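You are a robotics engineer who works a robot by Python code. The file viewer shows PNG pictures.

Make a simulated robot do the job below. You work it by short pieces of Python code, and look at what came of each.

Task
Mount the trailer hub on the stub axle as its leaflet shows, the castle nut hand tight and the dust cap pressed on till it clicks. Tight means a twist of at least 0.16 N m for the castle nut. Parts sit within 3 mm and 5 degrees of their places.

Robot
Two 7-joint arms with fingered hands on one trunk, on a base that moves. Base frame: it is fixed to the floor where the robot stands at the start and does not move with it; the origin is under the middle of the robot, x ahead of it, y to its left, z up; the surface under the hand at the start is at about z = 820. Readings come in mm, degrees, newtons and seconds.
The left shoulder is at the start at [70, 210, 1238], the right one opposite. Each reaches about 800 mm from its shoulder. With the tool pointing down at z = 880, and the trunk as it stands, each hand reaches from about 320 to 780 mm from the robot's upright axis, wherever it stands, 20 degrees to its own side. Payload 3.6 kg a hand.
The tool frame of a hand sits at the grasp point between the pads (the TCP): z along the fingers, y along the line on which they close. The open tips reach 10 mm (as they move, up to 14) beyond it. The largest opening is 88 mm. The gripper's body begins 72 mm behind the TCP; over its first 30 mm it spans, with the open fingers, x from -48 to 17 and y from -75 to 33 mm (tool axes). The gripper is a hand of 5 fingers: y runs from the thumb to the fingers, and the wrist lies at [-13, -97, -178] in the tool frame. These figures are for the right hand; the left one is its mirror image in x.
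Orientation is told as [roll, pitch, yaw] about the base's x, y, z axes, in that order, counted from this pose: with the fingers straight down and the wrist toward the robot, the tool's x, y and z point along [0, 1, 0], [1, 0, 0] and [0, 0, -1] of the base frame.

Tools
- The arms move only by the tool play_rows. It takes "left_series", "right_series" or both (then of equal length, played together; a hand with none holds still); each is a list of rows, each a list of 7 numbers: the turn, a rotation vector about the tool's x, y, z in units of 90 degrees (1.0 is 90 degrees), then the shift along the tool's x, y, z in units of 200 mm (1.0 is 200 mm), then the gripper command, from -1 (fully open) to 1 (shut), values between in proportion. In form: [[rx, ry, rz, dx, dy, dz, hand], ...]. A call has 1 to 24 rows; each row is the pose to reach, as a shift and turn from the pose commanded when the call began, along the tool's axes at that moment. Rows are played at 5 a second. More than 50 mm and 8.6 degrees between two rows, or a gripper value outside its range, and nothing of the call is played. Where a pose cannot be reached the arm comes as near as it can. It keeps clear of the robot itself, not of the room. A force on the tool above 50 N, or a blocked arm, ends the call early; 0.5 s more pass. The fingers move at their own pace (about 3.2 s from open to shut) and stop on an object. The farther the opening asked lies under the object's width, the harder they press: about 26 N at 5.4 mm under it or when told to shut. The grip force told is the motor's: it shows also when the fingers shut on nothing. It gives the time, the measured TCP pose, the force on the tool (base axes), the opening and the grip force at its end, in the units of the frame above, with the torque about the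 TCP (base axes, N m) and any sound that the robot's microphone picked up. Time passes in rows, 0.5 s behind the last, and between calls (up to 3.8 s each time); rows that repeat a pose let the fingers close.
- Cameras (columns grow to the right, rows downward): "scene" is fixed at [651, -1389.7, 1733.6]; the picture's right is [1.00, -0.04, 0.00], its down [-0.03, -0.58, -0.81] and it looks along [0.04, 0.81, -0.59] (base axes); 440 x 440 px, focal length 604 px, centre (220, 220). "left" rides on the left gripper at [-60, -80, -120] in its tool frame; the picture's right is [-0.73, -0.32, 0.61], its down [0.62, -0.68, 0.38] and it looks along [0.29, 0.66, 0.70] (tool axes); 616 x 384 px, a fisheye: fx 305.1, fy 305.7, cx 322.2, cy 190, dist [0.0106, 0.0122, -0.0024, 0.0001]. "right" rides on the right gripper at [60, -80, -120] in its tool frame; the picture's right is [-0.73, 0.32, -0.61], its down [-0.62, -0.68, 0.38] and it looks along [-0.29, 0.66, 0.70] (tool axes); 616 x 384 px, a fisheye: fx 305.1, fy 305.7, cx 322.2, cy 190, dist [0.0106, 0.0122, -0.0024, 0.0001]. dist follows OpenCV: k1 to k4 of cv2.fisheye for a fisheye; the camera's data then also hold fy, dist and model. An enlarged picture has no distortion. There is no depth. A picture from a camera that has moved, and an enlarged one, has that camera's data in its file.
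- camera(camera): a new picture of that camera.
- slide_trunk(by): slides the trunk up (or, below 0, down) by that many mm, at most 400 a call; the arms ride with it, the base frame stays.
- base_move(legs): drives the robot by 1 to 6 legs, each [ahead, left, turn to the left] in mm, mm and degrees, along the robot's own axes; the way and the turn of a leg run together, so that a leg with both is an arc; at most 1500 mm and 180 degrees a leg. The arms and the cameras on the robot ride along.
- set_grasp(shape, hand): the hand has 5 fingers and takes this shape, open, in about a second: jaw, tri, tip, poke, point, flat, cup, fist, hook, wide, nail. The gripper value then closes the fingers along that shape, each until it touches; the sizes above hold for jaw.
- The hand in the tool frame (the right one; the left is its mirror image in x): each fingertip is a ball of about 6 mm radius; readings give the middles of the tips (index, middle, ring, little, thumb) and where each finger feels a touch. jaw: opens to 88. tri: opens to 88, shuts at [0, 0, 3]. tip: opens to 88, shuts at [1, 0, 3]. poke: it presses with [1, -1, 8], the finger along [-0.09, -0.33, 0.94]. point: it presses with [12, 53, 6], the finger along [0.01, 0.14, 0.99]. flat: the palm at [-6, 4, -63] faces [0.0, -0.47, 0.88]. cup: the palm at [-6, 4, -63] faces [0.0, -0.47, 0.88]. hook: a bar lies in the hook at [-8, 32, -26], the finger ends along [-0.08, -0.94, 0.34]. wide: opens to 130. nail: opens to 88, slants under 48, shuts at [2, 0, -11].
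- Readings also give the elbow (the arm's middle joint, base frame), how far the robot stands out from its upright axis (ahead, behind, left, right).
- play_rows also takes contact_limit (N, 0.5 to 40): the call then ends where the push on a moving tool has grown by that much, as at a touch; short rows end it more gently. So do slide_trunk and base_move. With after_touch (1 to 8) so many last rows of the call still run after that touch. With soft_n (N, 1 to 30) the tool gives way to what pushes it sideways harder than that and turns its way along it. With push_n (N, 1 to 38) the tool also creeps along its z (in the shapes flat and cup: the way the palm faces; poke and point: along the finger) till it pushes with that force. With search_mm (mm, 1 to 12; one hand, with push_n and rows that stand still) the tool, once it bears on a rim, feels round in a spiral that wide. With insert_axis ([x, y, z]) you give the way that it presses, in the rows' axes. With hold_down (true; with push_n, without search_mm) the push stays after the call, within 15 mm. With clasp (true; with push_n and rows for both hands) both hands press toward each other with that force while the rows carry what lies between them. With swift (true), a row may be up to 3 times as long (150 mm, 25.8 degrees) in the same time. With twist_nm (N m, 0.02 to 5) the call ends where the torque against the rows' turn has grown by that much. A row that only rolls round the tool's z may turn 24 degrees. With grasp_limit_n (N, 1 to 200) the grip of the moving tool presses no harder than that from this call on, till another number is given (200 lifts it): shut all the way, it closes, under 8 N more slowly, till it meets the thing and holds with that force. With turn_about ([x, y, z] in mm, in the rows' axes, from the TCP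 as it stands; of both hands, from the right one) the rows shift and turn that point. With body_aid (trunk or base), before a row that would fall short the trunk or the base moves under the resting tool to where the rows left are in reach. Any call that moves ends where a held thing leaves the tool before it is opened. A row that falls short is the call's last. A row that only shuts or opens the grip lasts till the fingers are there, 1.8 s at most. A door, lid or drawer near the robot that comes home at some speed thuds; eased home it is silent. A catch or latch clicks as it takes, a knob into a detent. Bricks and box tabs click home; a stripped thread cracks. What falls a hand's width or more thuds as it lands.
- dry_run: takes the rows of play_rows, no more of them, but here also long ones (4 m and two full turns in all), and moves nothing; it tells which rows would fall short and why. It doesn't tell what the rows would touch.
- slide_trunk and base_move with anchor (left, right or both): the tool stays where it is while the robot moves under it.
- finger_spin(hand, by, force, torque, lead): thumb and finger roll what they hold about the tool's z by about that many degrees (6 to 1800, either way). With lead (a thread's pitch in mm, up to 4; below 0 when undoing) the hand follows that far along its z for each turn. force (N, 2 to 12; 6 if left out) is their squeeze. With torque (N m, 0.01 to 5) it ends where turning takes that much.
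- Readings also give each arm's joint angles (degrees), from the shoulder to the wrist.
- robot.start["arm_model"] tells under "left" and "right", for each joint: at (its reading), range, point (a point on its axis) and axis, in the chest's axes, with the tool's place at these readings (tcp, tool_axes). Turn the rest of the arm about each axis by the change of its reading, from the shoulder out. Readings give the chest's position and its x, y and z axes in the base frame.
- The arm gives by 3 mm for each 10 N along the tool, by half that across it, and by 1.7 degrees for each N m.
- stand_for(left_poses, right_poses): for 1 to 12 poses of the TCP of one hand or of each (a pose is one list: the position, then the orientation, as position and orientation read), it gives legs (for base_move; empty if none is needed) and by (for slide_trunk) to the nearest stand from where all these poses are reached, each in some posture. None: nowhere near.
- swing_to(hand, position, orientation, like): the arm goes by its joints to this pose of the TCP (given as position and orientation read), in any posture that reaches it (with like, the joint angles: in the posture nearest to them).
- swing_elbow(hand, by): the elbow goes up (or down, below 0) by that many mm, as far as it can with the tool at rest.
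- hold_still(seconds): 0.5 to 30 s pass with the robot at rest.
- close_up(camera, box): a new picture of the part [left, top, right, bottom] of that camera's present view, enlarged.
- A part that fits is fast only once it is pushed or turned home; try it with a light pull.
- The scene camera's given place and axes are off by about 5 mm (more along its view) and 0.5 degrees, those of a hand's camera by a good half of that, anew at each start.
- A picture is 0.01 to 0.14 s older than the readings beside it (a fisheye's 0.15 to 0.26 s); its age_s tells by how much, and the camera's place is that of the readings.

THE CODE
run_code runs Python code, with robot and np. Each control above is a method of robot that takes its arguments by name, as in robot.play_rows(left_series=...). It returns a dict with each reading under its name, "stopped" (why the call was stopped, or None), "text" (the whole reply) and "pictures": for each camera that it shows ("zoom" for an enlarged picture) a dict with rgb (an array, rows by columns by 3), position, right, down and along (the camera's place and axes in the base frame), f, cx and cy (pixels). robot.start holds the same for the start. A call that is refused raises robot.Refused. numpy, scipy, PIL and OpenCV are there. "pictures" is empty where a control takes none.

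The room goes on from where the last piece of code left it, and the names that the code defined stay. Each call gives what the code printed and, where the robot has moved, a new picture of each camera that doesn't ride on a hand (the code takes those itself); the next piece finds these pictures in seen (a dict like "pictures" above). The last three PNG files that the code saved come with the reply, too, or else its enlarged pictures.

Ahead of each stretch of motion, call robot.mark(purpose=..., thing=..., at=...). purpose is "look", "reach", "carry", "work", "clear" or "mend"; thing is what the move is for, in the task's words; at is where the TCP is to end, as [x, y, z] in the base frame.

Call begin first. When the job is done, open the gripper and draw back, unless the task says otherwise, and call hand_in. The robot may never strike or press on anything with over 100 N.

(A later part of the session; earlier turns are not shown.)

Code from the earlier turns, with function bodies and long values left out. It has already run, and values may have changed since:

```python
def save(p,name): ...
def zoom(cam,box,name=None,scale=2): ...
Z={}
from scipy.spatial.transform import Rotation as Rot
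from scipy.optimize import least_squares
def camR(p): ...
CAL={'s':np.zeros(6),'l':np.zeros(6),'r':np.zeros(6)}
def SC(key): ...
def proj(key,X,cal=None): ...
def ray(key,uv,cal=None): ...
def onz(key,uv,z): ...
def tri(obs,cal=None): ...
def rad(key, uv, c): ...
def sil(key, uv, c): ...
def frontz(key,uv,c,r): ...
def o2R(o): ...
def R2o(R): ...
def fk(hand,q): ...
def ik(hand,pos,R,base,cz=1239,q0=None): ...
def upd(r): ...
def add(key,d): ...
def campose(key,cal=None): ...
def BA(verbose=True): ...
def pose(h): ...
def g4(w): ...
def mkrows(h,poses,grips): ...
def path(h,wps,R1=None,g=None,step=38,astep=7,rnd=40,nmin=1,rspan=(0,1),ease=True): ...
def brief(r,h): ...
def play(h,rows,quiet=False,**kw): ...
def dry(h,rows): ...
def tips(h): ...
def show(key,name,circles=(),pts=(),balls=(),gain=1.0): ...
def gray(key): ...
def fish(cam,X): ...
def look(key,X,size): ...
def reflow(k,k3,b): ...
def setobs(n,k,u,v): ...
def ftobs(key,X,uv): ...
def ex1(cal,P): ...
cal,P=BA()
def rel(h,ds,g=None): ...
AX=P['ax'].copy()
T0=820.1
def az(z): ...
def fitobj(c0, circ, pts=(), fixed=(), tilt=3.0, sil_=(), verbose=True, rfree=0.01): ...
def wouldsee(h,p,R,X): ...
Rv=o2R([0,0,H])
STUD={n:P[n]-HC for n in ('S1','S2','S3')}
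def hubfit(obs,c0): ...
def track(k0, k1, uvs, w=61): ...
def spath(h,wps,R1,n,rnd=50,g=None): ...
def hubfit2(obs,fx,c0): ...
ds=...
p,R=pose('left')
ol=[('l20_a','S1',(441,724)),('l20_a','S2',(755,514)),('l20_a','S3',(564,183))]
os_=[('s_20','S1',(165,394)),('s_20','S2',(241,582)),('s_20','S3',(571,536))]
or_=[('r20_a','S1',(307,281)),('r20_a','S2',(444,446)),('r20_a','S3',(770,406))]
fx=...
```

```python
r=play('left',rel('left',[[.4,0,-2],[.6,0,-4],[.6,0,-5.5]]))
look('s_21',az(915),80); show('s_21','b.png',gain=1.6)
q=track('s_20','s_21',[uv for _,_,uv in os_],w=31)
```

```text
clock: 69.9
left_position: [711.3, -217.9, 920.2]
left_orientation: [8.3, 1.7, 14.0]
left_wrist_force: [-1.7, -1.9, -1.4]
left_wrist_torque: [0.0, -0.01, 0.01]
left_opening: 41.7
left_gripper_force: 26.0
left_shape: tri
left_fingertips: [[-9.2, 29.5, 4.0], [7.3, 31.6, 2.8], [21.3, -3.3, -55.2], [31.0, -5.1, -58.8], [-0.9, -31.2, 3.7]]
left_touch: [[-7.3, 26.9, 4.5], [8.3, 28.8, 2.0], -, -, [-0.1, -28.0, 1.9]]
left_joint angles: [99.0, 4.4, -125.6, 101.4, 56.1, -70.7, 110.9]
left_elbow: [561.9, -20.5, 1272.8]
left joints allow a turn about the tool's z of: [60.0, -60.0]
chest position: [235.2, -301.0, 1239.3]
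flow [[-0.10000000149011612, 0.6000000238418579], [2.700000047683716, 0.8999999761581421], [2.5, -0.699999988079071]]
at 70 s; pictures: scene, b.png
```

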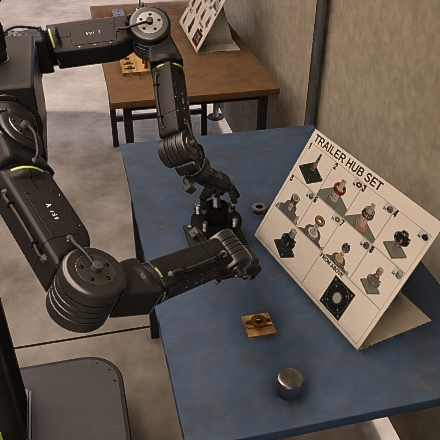

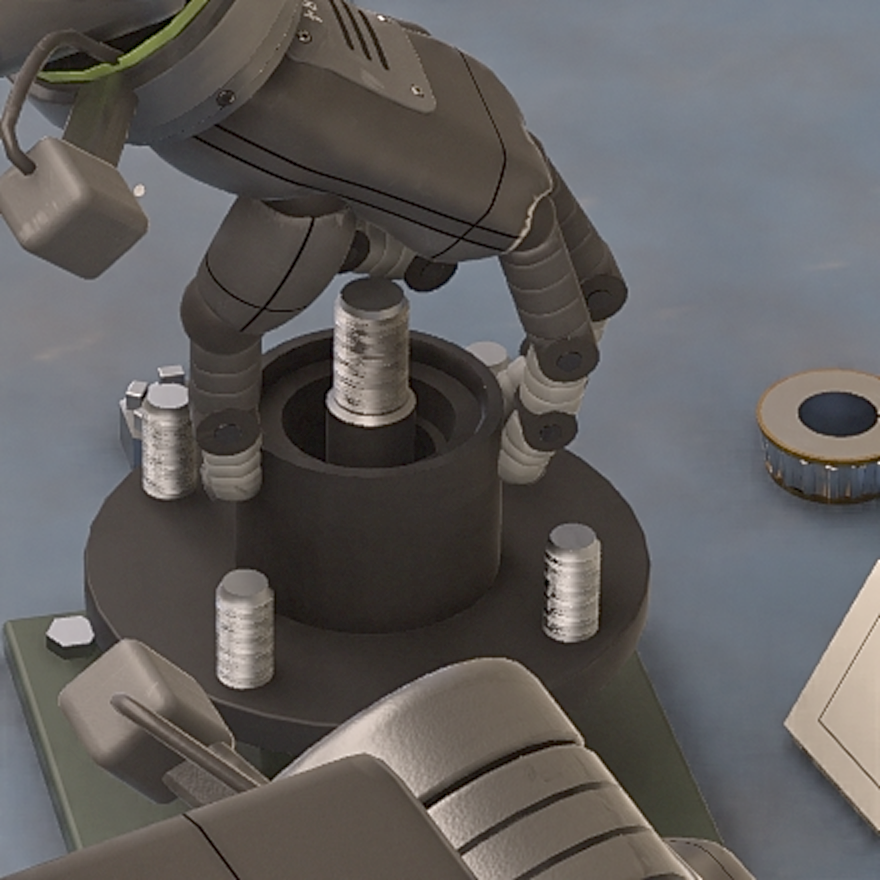

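```python
robot.mark(purpose='clear',thing='hub',at=[711,-215,990])
r=play('left',rel('left',[[0,0,0]]*5,g=g4(68)),quiet=True); print(r['left_opening'],r['left_wrist_force'],r['left_fingertips'],r['stopped'])
p,R=pose('left')
robot.mark(purpose='reach',thing='outer bearing',at=[828,-88,834])
rows=path('left',[p+[0,2,75],[815,-92,985],[827.5,-88.4,866]],Rv,g=g4(64),rnd=45,rspan=(0.15,.9))
dry('left',rows)
r=play('left',rows)
c=P['ob']; cs=[(c,19.5),(c,9.65),(c-[0,0,15],16.5)]
look('l22_a',c+[0,0,15],200); show('l22_a','a.png',circles=cs,balls=[(t,6) for t in tips('left')[[0,1,4]]],gain=1.3)
look('s_22',c+[0,0,20],74); show('s_22','b.png',circles=cs,balls=[(t,6) for t in tips('left')[[0,1,4]]],gain=1.3)
look('r22_a',c+[0,0,15],80); show('r22_a','c.png',circles=cs,balls=[(t,6) for t in tips('left')[[0,1,4]]],gain=1.3)
```

```text
65.8 [-1.1, 2.4, 1.4] [[-7.9, 40.1, 3.6], [7.4, 39.4, 2.9], [20.0, -5.5, -46.6], [31.0, -7.1, -51.5], [-0.3, -41.5, 2.5]] None
11 every row is in reach
left fingertips at the last pose, as now bent (base frame): [[868.0, -89.0, 856.0], [865.0, -74.0, 856.0], [817.0, -69.0, 906.0], [815.0, -59.0, 911.0], [787.0, -96.0, 857.0]]
clock: 76.7
left_position: [826.5, -88.2, 859.7]
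left_orientation: [0.1, 0.3, 11.2]
left_wrist_force: [0.2, 0.1, 0.2]
left_wrist_torque: [0.01, -0.07, 0.01]
left_opening: 62.0
left_gripper_force: 0.0
left_shape: tri
left_fingertips: [[-7.8, 38.3, 2.9], [7.3, 38.6, 3.5], [21.1, -6.2, -46.4], [31.0, -7.1, -51.5], [-0.1, -39.3, 1.6]]
left_joint angles: [86.0, 19.2, -123.7, 75.5, 48.6, -42.7, 87.7]
left_elbow: [535.9, 50.2, 1202.4]
left joints allow a turn about the tool's z of: [30.0, -80.0]
chest position: [235.0, -299.6, 1240.0]
at 77 s; pictures: scene, a.png, b.png, c.png
```

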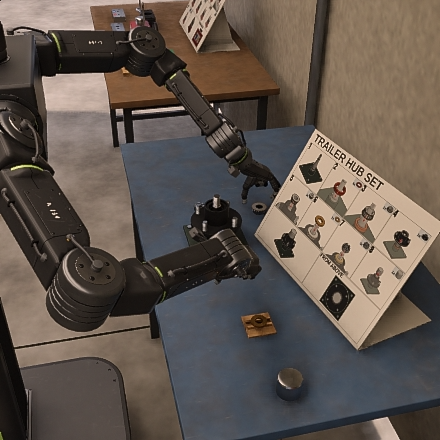

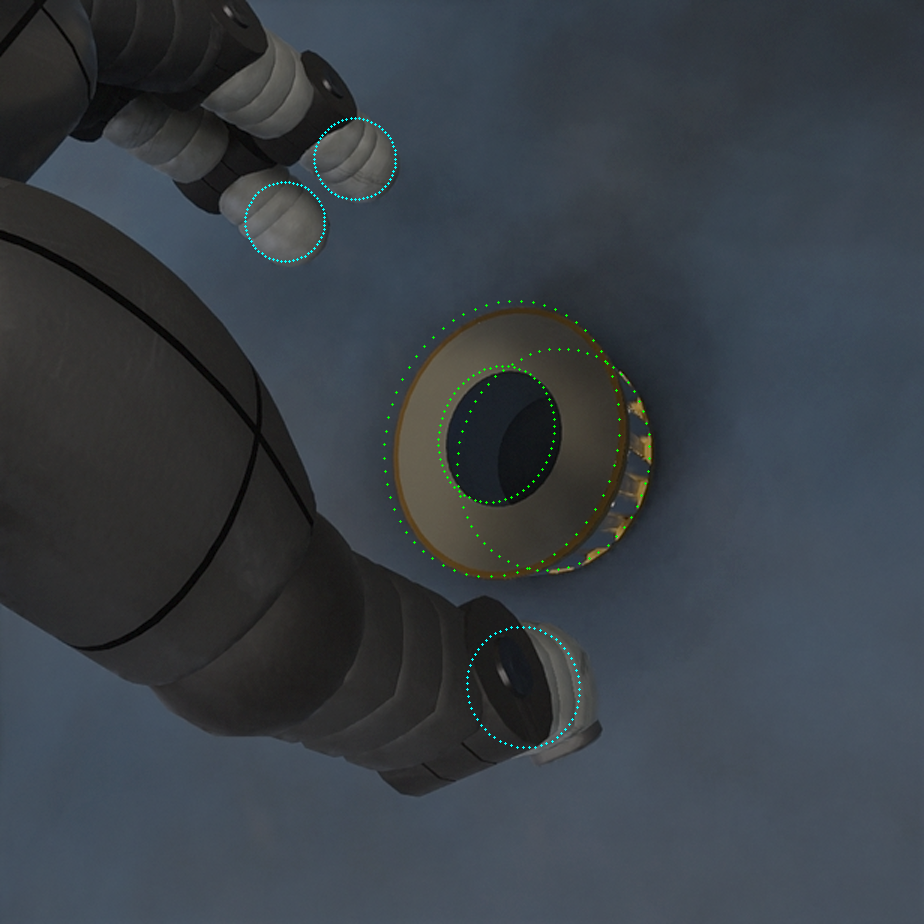

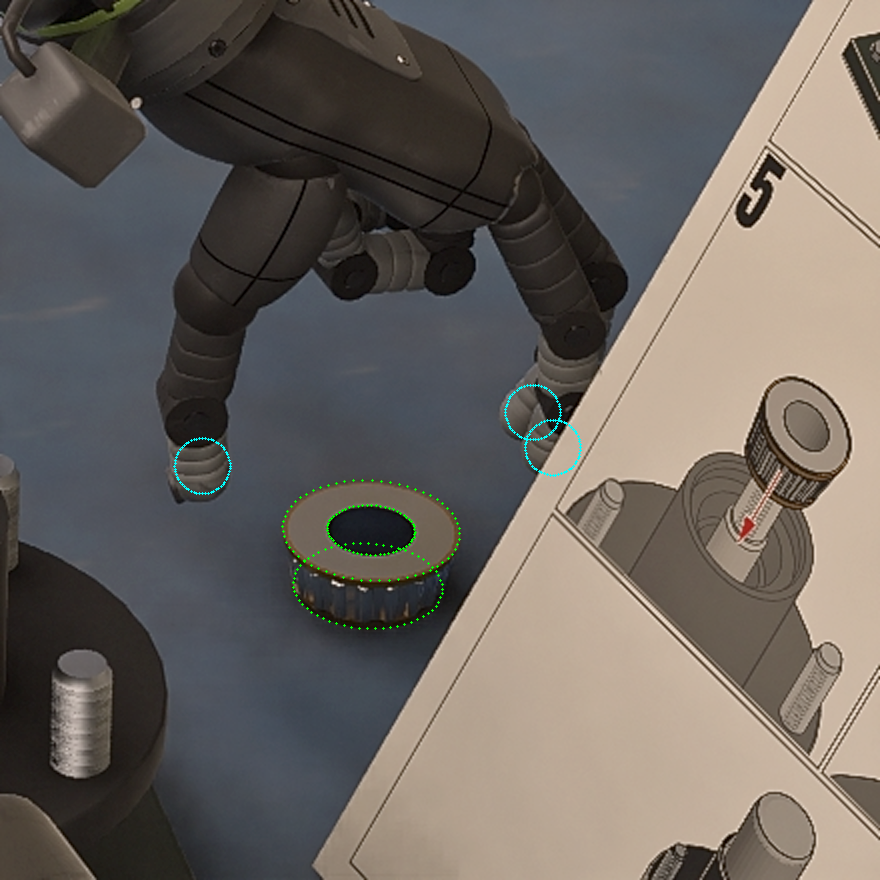

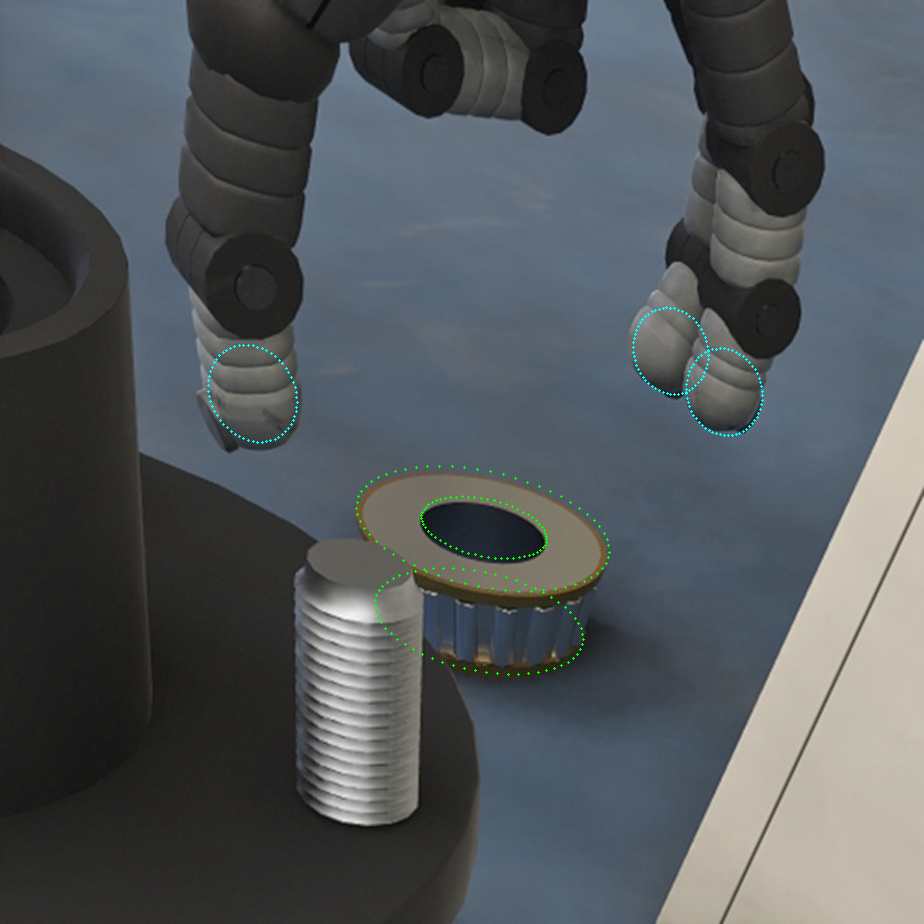

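```python
r=play('left',path('left',[[828.2,-88.3,833.8]],Rv,g=g4(54),step=10),quiet=True); print(r['left_position'],r['left_opening'],r['left_wrist_force'])
r=play('left',rel('left',[[0,0,0]]*4,g=g4(18)),grasp_limit_n=12)
look('l23_a',c,170); show('l23_a','a.png',circles=cs,gain=1.4)
look('r23_a',c+[0,0,5],80); show('r23_a','c.png',circles=cs,gain=1.3)
```

```text
[830.2, -88.5, 834.1] 55.0 [0.0, 0.6, -0.2]
clock: 79.8
left_position: [829.0, -87.1, 832.2]
left_orientation: [-0.1, -0.1, 10.7]
left_wrist_force: [0.3, 0.0, 0.6]
left_mean force: [0.06, 0.03, -0.17]
left_wrist_torque: [-0.02, 0.01, 0.01]
left_opening: 29.8
left_gripper_force: 8.1
left_shape: tri
left_fingertips: [[-7.6, 19.8, 2.8], [7.0, 19.8, 3.3], [22.0, -6.2, -53.2], [30.8, -6.1, -57.4], [-0.1, -22.9, 2.1]]
left_touch: [[-6.0, 15.2, 3.1], [6.6, 16.4, 1.8], -, -, [-0.2, -19.7, 0.8]]
left_joint angles: [82.0, 17.8, -123.5, 71.0, 45.7, -40.4, 88.2]
left_elbow: [535.4, 44.0, 1181.9]
left joints allow a turn about the tool's z of: [30.0, -70.0]
chest position: [235.1, -299.6, 1240.0]
at 80 s; pictures: scene, a.png, c.png
```

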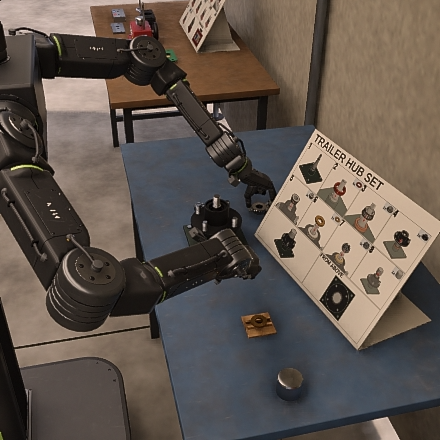

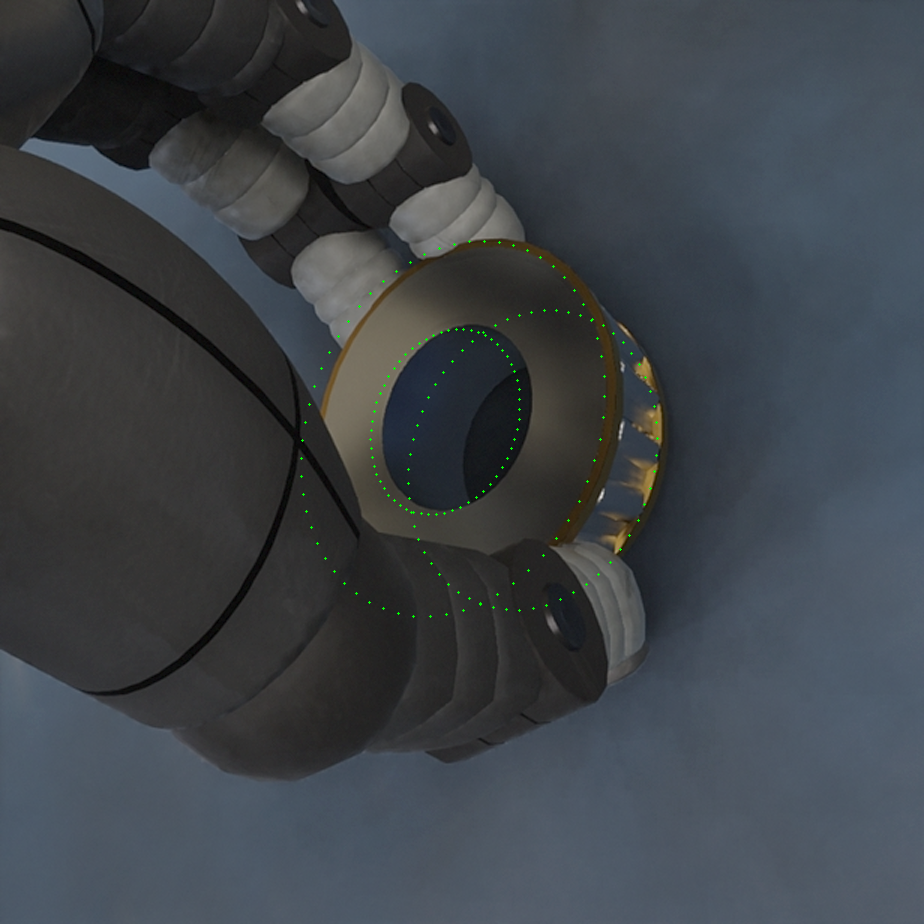

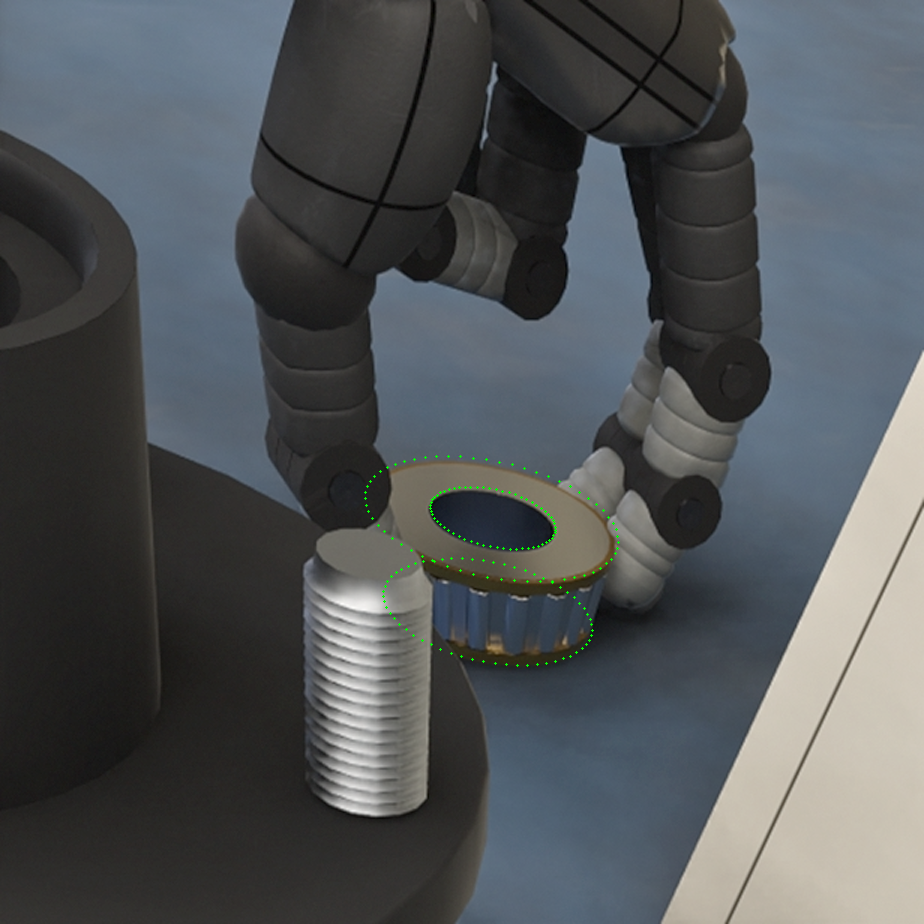

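```python
robot.mark(purpose='carry',thing='outer bearing',at=[712,-212,936])
p,R=pose('left'); d=AX-P['ob']; tg=p+[d[0],d[1],141]
rows=path('left',[p+[-3,0,60],[780,-130,995],tg+[0,0,22],tg],Rv,rnd=45,step=30)
r=play('left',rows)
c=az(975.3); cs=[(c,19.3),(c,9.65),(c-[0,0,14],16.3),(AX,6.7)]
look('l24_a',az(960),200); show('l24_a','a.png',gain=1.4)
look('s_24',az(955),74); show('s_24','b.png',circles=cs,gain=1.4)
Z['r24_a']=zoom('right',[130,0,240,100]); show('r24_a','c.png',circles=cs,gain=1.4)
```

```text
clock: 82.8
left_position: [711.2, -212.6, 976.2]
left_orientation: [-0.1, -0.1, 10.7]
left_wrist_force: [-0.3, 0.1, -1.3]
left_wrist_torque: [0.0, 0.04, 0.01]
left_opening: 28.8
left_gripper_force: 12.1
left_shape: tri
left_fingertips: [[-6.7, 18.8, 2.6], [7.6, 19.4, 3.3], [21.1, -3.1, -55.3], [31.1, -4.9, -58.7], [1.8, -22.8, 2.2]]
left_touch: [[-5.4, 16.3, 2.4], [7.0, 15.3, 3.3], -, -, [0.2, -19.1, 2.1]]
left_joint angles: [101.0, 15.9, -117.6, 111.3, 51.3, -70.3, 108.4]
left_elbow: [542.2, 35.4, 1286.5]
left joints allow a turn about the tool's z of: [60.0, -90.0]
chest position: [235.2, -299.3, 1240.4]
at 83 s; pictures: scene, a.png, b.png, c.png
```

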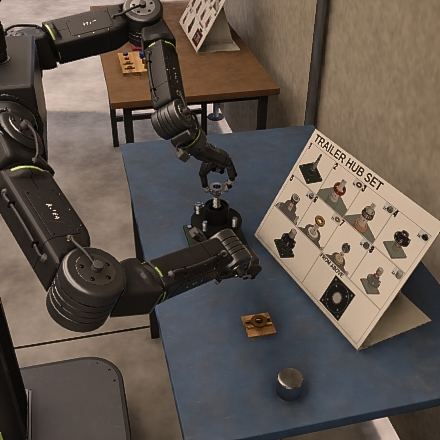

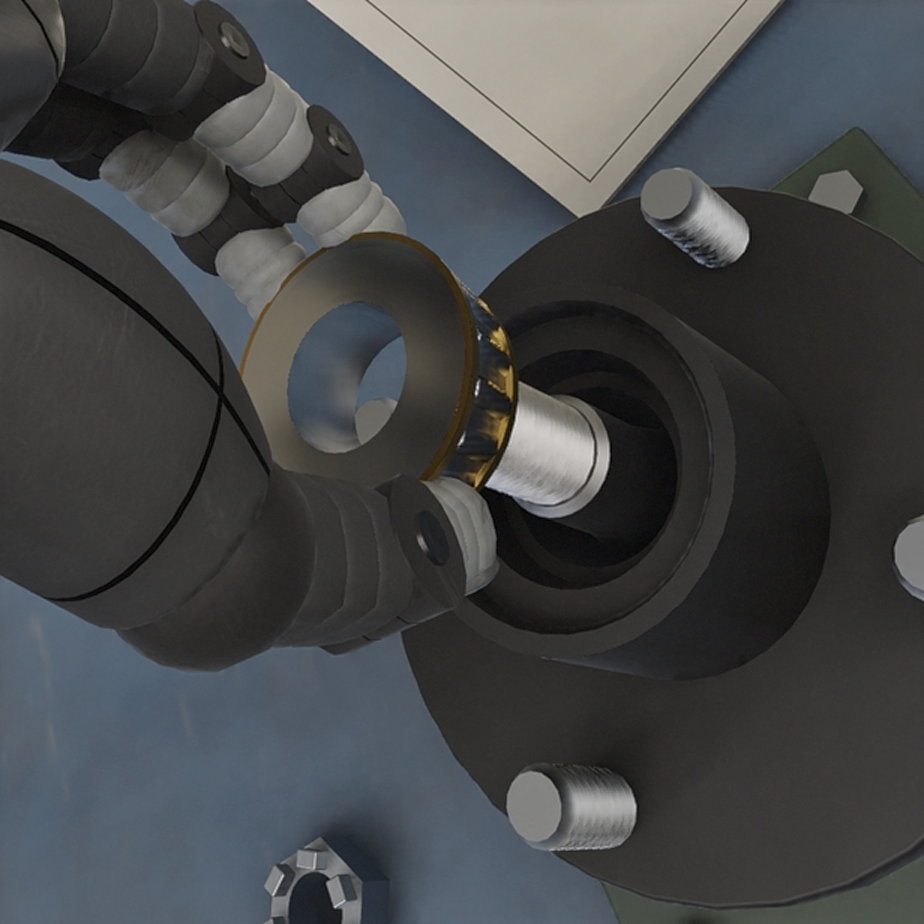

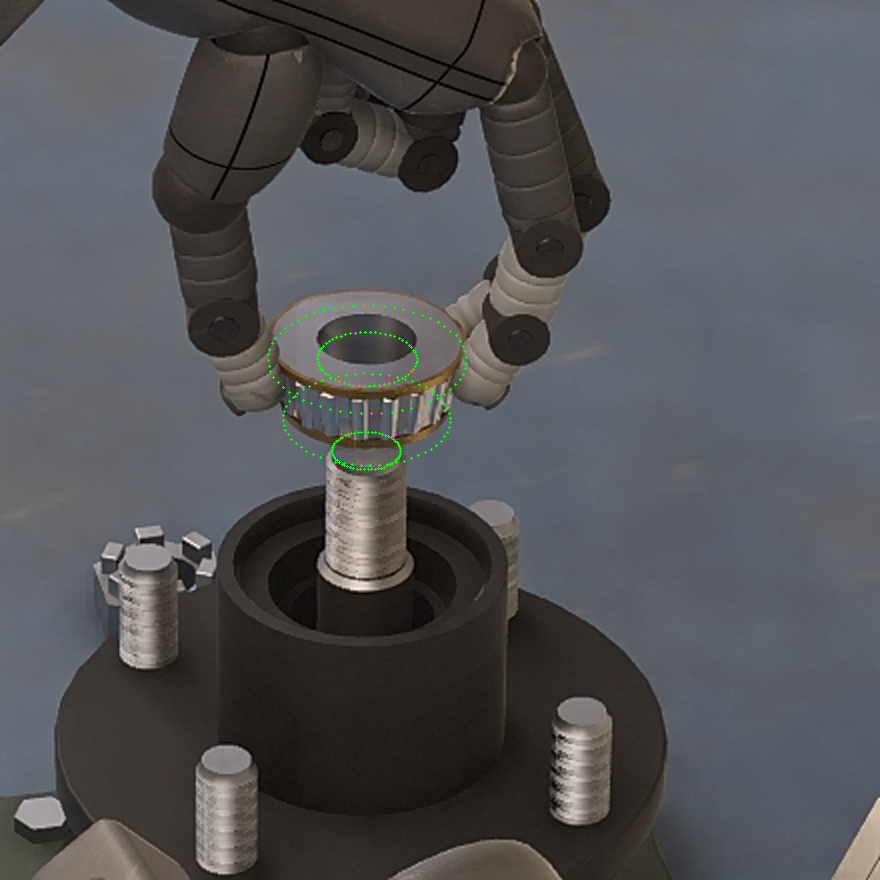

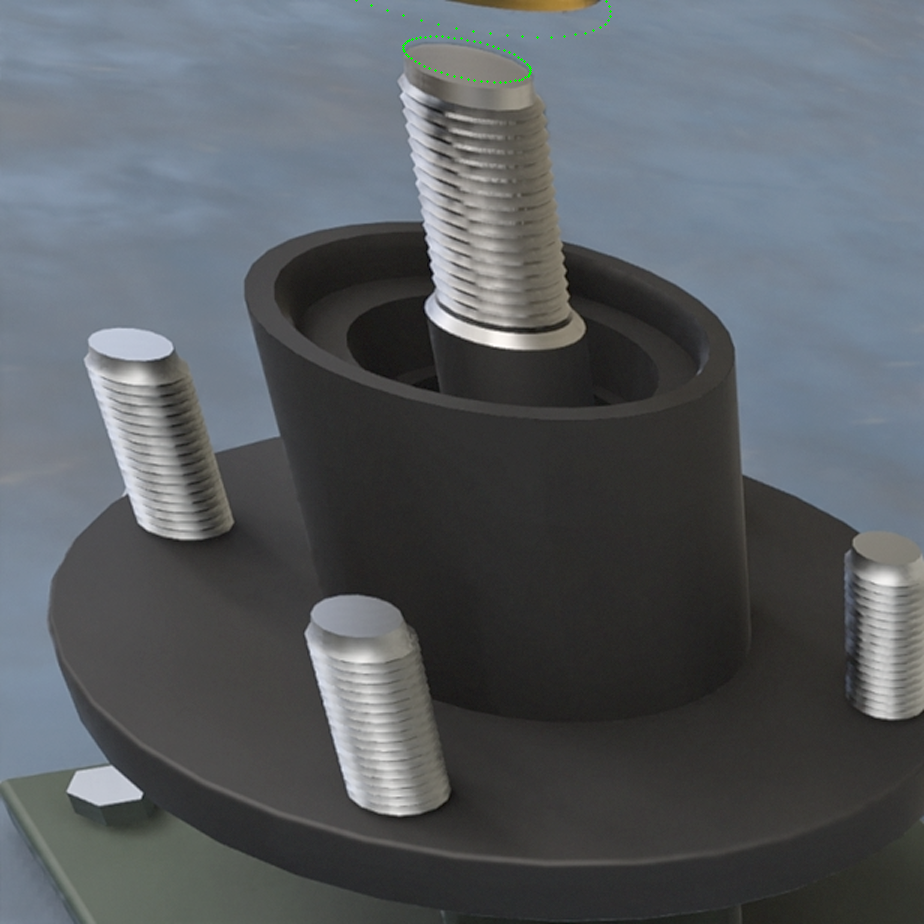

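```python
ZSH=frontz('s_24',(365,593),AX,9.45); print('shoulder',ZSH)
os_=[('s_24','S1',(148,557)),('s_24','S2',(226,759)),('s_24','S3',(582,711))]
or_=[('r24_a','S1',(131,344)),('r24_a','S2',(357.5,616)),('r24_a','S3',(886,548))]
xh=hubfit2(os_+or_,[('r24_a',AX,(468,63))],az(926))
SH={n:onz('s_24',uv,909.7) for _,n,uv in os_}; print(SH,(SH['S1']+SH['S3'])/2-AX)
c=fitobj(az(978),[('l24_a',9.65,0,[(355,301),(385,310),(405,345),(402,390),(380,432),(340,452),(305,439),(288,400),(296,355),(322,317)]),
 ('l24_a',19.3,0,[(380,232),(430,251),(280,288),(243,365),(469,340),(459,420),(425,476)]),
 ('s_24',9.65,0,[(317,340),(416,338),(367,313),(367,365),(335,359),(400,358)]),('s_24',19.3,0,[(367,289),(367,391),(300,302),(435,303),(300,376),(435,376)])],
 pts=[('l24_a',SH['S1'],(534,806)),('l24_a',SH['S3'],(667,193))],
 fixed=[('l24_a',9.45,ZSH,[(610,450),(600,490),(570,514),(545,518),(590,405)]),('l24_a',6.7,AX[2],[(355,420),(365,404),(385,398)])],rfree=.2)
show('l24_a','a.png',circles=[(c,19.3),(c,9.65),(AX,6.7),(az(ZSH),9.45)],gain=1.4)
```

```text
shoulder 926.6
[709.01, -211.0, 925.47, 0.04, 0.08, 0.67] 1.1
[array([ -0.5,   2.2, 105.4]), array([-0.5,  2.3, 61.4]), array([-0.6,  2.3, 35.4])]
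{'S1': array([ 666.62760804, -184.28994994,  909.7       ]), 'S2': array([ 680.75357094, -254.35594947,  909.7       ]), 'S3': array([ 751.18187036, -240.34240221,  909.7       ])} [ -0.58294846   0.9164056  -44.19129213]
centre [ 707.12 -219.39  982.69] off axle [-2.37 -6.16] sd [0.15 0.15 0.01 0.47 0.51] tilt [-1.  3.] rms 6.83 {(9.65, 0): np.float64(-0.53), (19.3, 0): np.float64(-1.17)}
#l24 true-read [ 2.4 -0.8 -4.3] [1.99 1.41 0.78]
at 83 s; pictures: a.png
```

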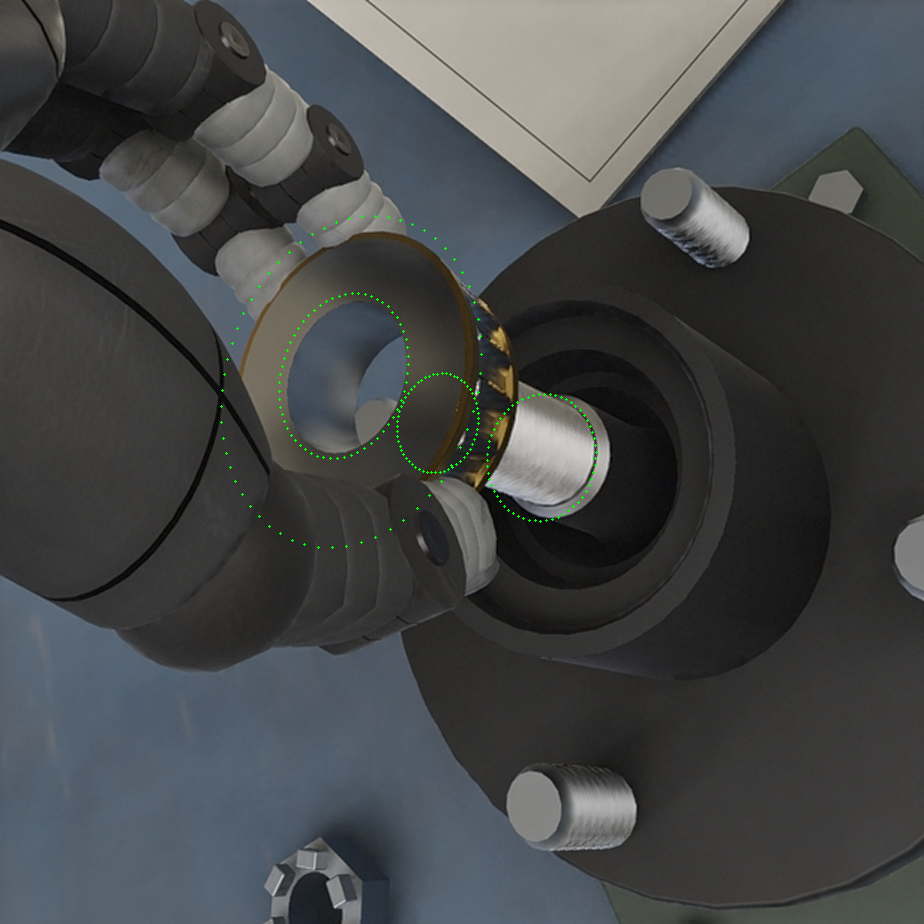

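```python
CAL.pop('#l24')
SH['S4']=SH['S1']+SH['S3']-SH['S2']; print(proj('l24_a',SH['S4']),proj('l24_a',P['B3']),proj('l24_a',SH['S1']),proj('l24_a',SH['S3']))
circ=[('l24_a',9.65,0,[(355,301),(385,310),(405,345),(402,390),(380,432),(340,452),(305,439),(288,400),(296,355),(322,317)]),
 ('l24_a',19.3,0,[(380,232),(430,251),(280,288),(243,365),(469,340),(459,420),(425,476)]),
 ('s_24',9.65,0,[(317,340),(416,338),(367,313),(367,365),(335,359),(400,358)]),('s_24',19.3,0,[(367,289),(367,391),(300,302),(435,303),(300,376),(435,376)])]
c=fitobj(az(978),circ,pts=[('l24_a',P['B3'],(836,193))],fixed=[('l24_a',9.45,ZSH,[(610,450),(600,490),(570,514),(545,518),(590,405)])],rfree=.2)
c=fitobj(az(978),circ,pts=[('l24_a',SH['S1'],(534,806)),('l24_a',SH['S3'],(667,193)),('l24_a',P['B3'],(836,193))],
 fixed=[('l24_a',9.45,ZSH,[(610,450),(600,490),(570,514),(545,518),(590,405)])],rfree=.2)
show('l24_a','a.png',circles=[(c,19.3),(c,9.65),(AX,6.7),(az(ZSH),9.45),(az(926.5),28.7),(az(940),8)],gain=1.4)
```

```text
[[361.37163173 425.52545738]] [[830.32242508 191.71842166]] [[521.93283015 811.1994167 ]] [[656.5325812  194.47101169]]
centre [ 709.34 -211.84  979.04] off axle [-0.15  1.39] sd [0.16 0.37 0.28 0.46 0.52] tilt [-2.   0.6] rms 0.49 {(9.65, 0): np.float64(0.06), (19.3, 0): np.float64(-0.2)}
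#l24 true-read [-0.5  0.1  2.3] [ 0.16 -0.11  0.05]
centre [ 709.38 -211.54  978.86] off axle [-0.11  1.69] sd [0.16 0.35 0.27 0.46 0.51] tilt [-2.   0.6] rms 0.67 {(9.65, 0): np.float64(0.07), (19.3, 0): np.float64(-0.19)}
#l24 true-read [-0.6  0.4  2.3] [ 0.23 -0.11  0.  ]
at 83 s; pictures: a.png
```

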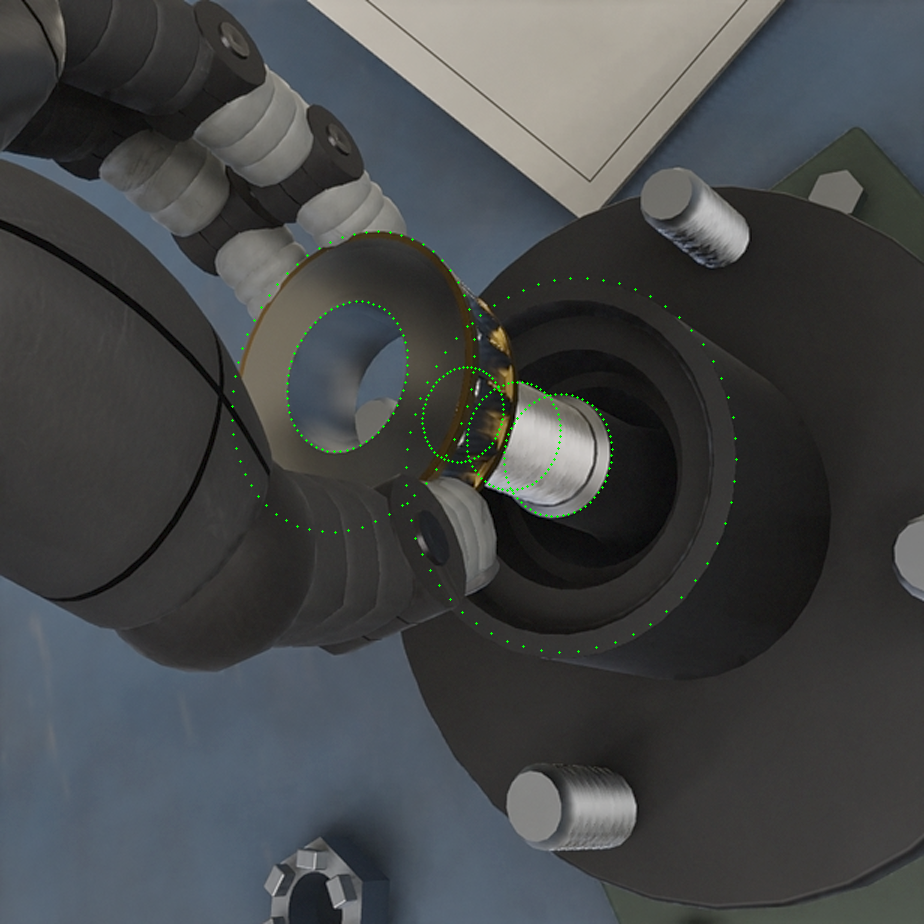

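```python
r=play('left',rel('left',[[.3,-1.1,-z] for z in (4,9,14,19,24,29,33,36,39,41.5)]),contact_limit=4)
c=az(937.5); cs=[(c,19.1),(c,9.65),(AX,6.7)]
look('l25_a',az(935),200); show('l25_a','a.png',gain=1.4)
look('s_25',az(935),74); show('s_25','b.png',circles=cs,gain=1.4)
Z['r25_a']=zoom('right',[130,0,240,100]); show('r25_a','c.png',gain=1.4)
```

```text
clock: 85.5
left_position: [711.8, -213.2, 935.1]
left_orientation: [-0.1, -0.1, 10.7]
left_wrist_force: [-1.1, 1.5, -0.7]
left_wrist_torque: [-0.02, 0.01, -0.02]
left_opening: 30.0
left_gripper_force: 11.8
left_shape: tri
left_fingertips: [[-6.7, 18.8, 2.6], [7.5, 19.6, 2.0], [21.1, -3.1, -55.3], [31.1, -4.9, -58.7], [-0.2, -23.0, 1.9]]
left_touch: [[-5.8, 15.7, 2.9], [6.8, 16.1, 2.0], -, -, [-1.2, -20.0, 1.9]]
left_joint angles: [96.4, 13.9, -120.5, 108.2, 46.4, -68.7, 110.9]
left_elbow: [549.8, 26.5, 1257.4]
left joints allow a turn about the tool's z of: [60.0, -90.0]
chest position: [233.8, -300.6, 1236.9]
stopped in row 10 (left hand): the force on the tool changed by as much as was asked; the commanded pose now lies on the row's line, as far along as the tool got
at 86 s; pictures: scene, a.png, b.png, c.png
```

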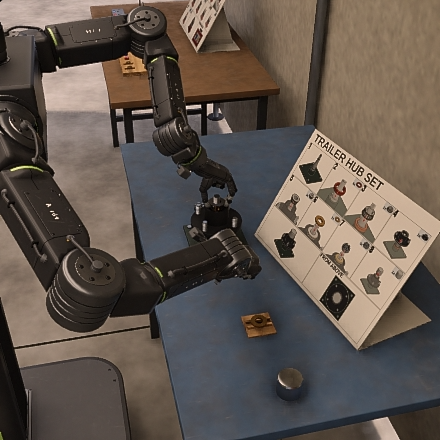

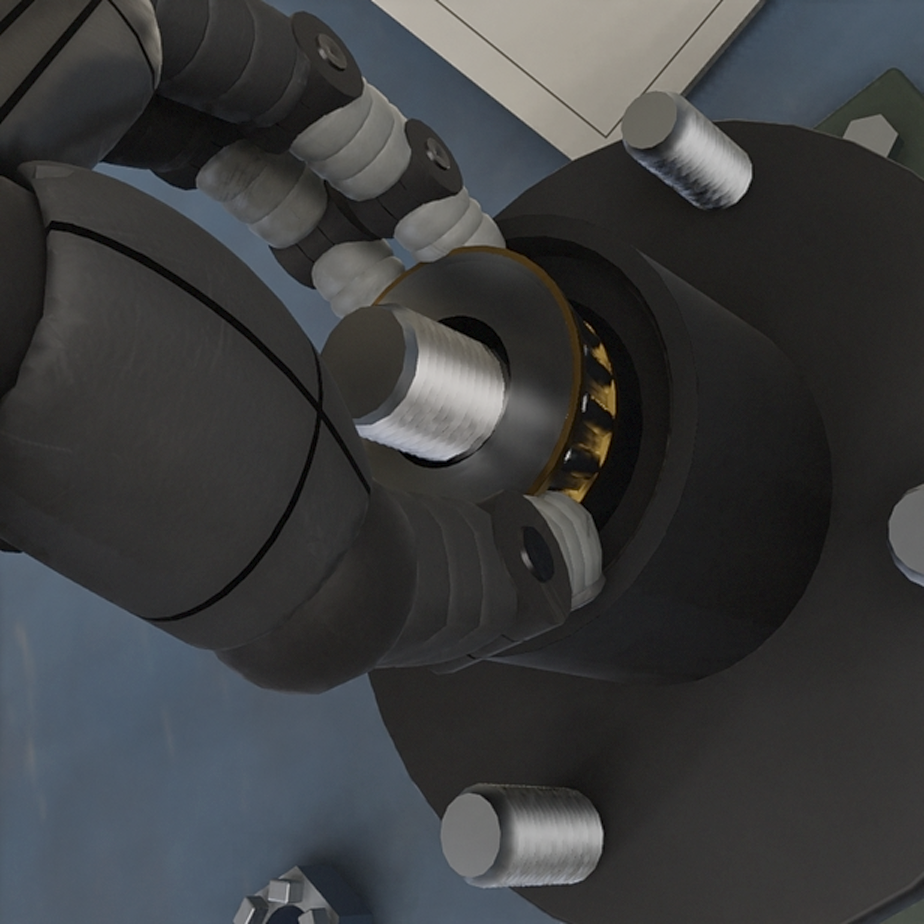

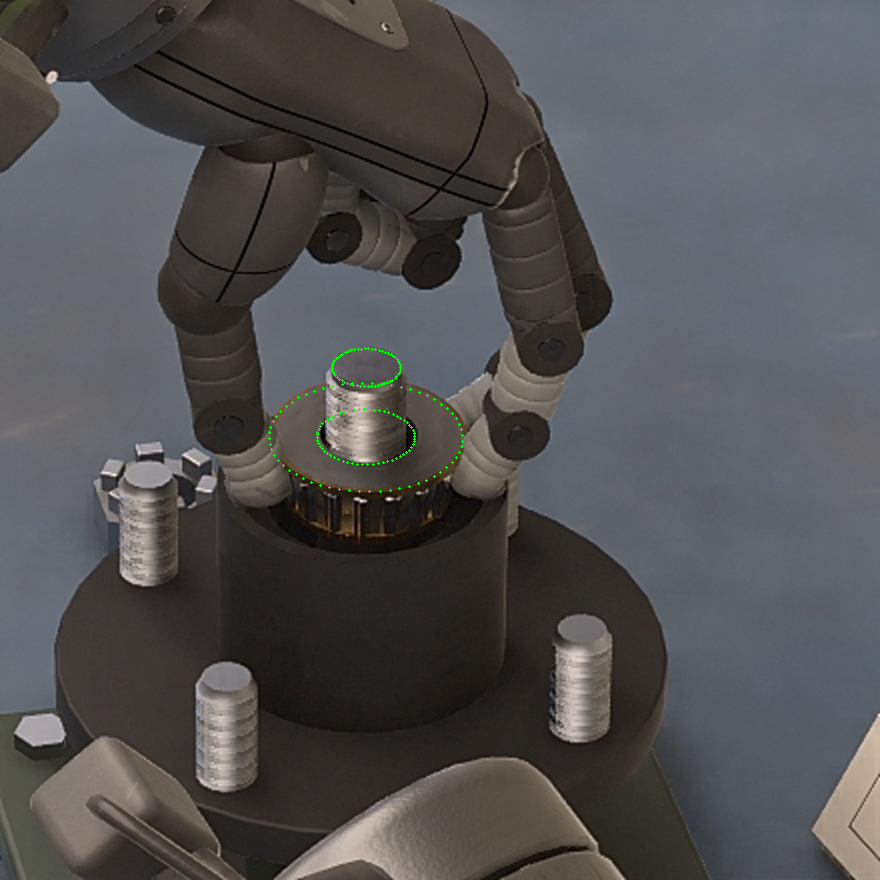

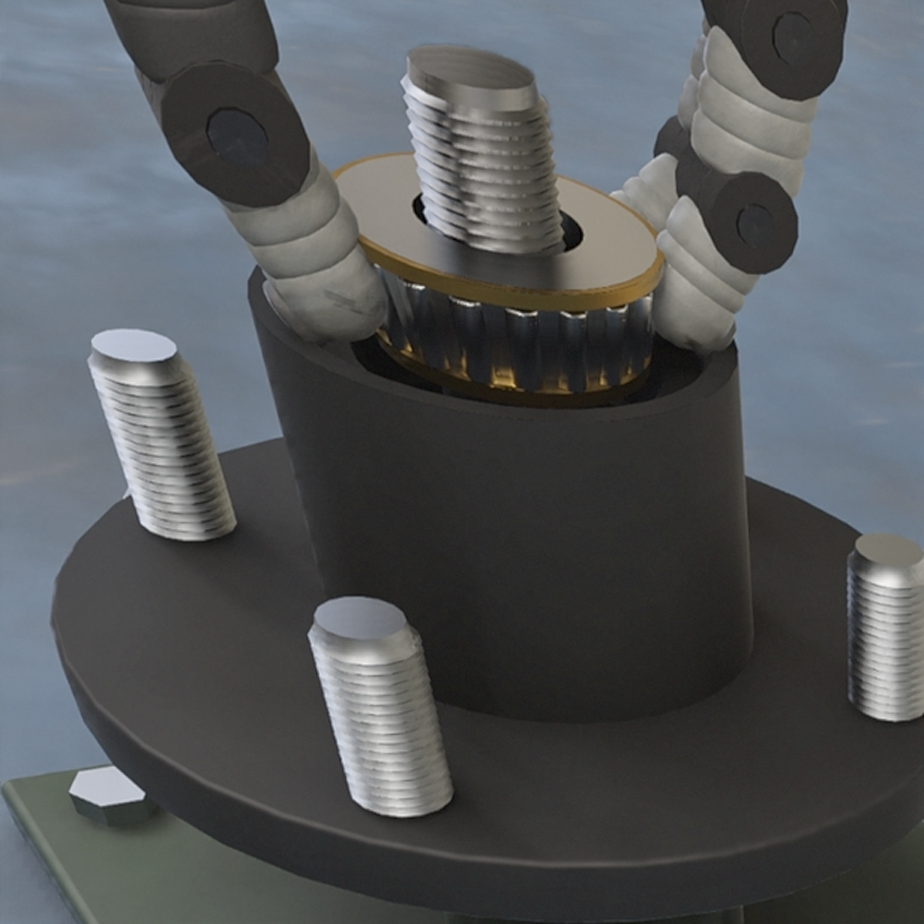

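```python
robot.mark(purpose='clear',thing='outer bearing',at=[712,-213,937])
r=play('left',rel('left',[[0,0,.8]]*4,g=g4(46)))
c=az(928.5); cs=[(c,19.1),(c,9.65),(AX,6.7)]
look('l26_a',az(930),200); show('l26_a','a.png',gain=1.4)
look('s_26',az(935),74); show('s_26','b.png',circles=cs,gain=1.4)
Z['r26_a']=zoom('right',[130,0,240,100]); show('r26_a','c.png',gain=1.4)
```

```text
clock: 87.5
left_position: [713.0, -215.1, 937.8]
left_orientation: [-0.1, -0.1, 10.7]
left_wrist_force: [0.8, -0.1, -0.9]
left_mean force: [0.19, 0.1, -0.13]
left_wrist_torque: [0.02, 0.0, 0.05]
left_opening: 46.0
left_gripper_force: 0.1
left_shape: tri
left_fingertips: [[-6.8, 29.2, 3.0], [8.2, 29.2, 3.3], [21.5, -6.2, -45.4], [30.4, -6.8, -53.3], [0.2, -29.5, 2.3]]
left_joint angles: [96.6, 14.0, -120.3, 108.3, 46.6, -68.7, 110.8]
left_elbow: [548.6, 27.7, 1259.4]
left joints allow a turn about the tool's z of: [60.0, -90.0]
chest position: [234.1, -301.1, 1237.0]
at 88 s; pictures: scene, a.png, b.png, c.png
```

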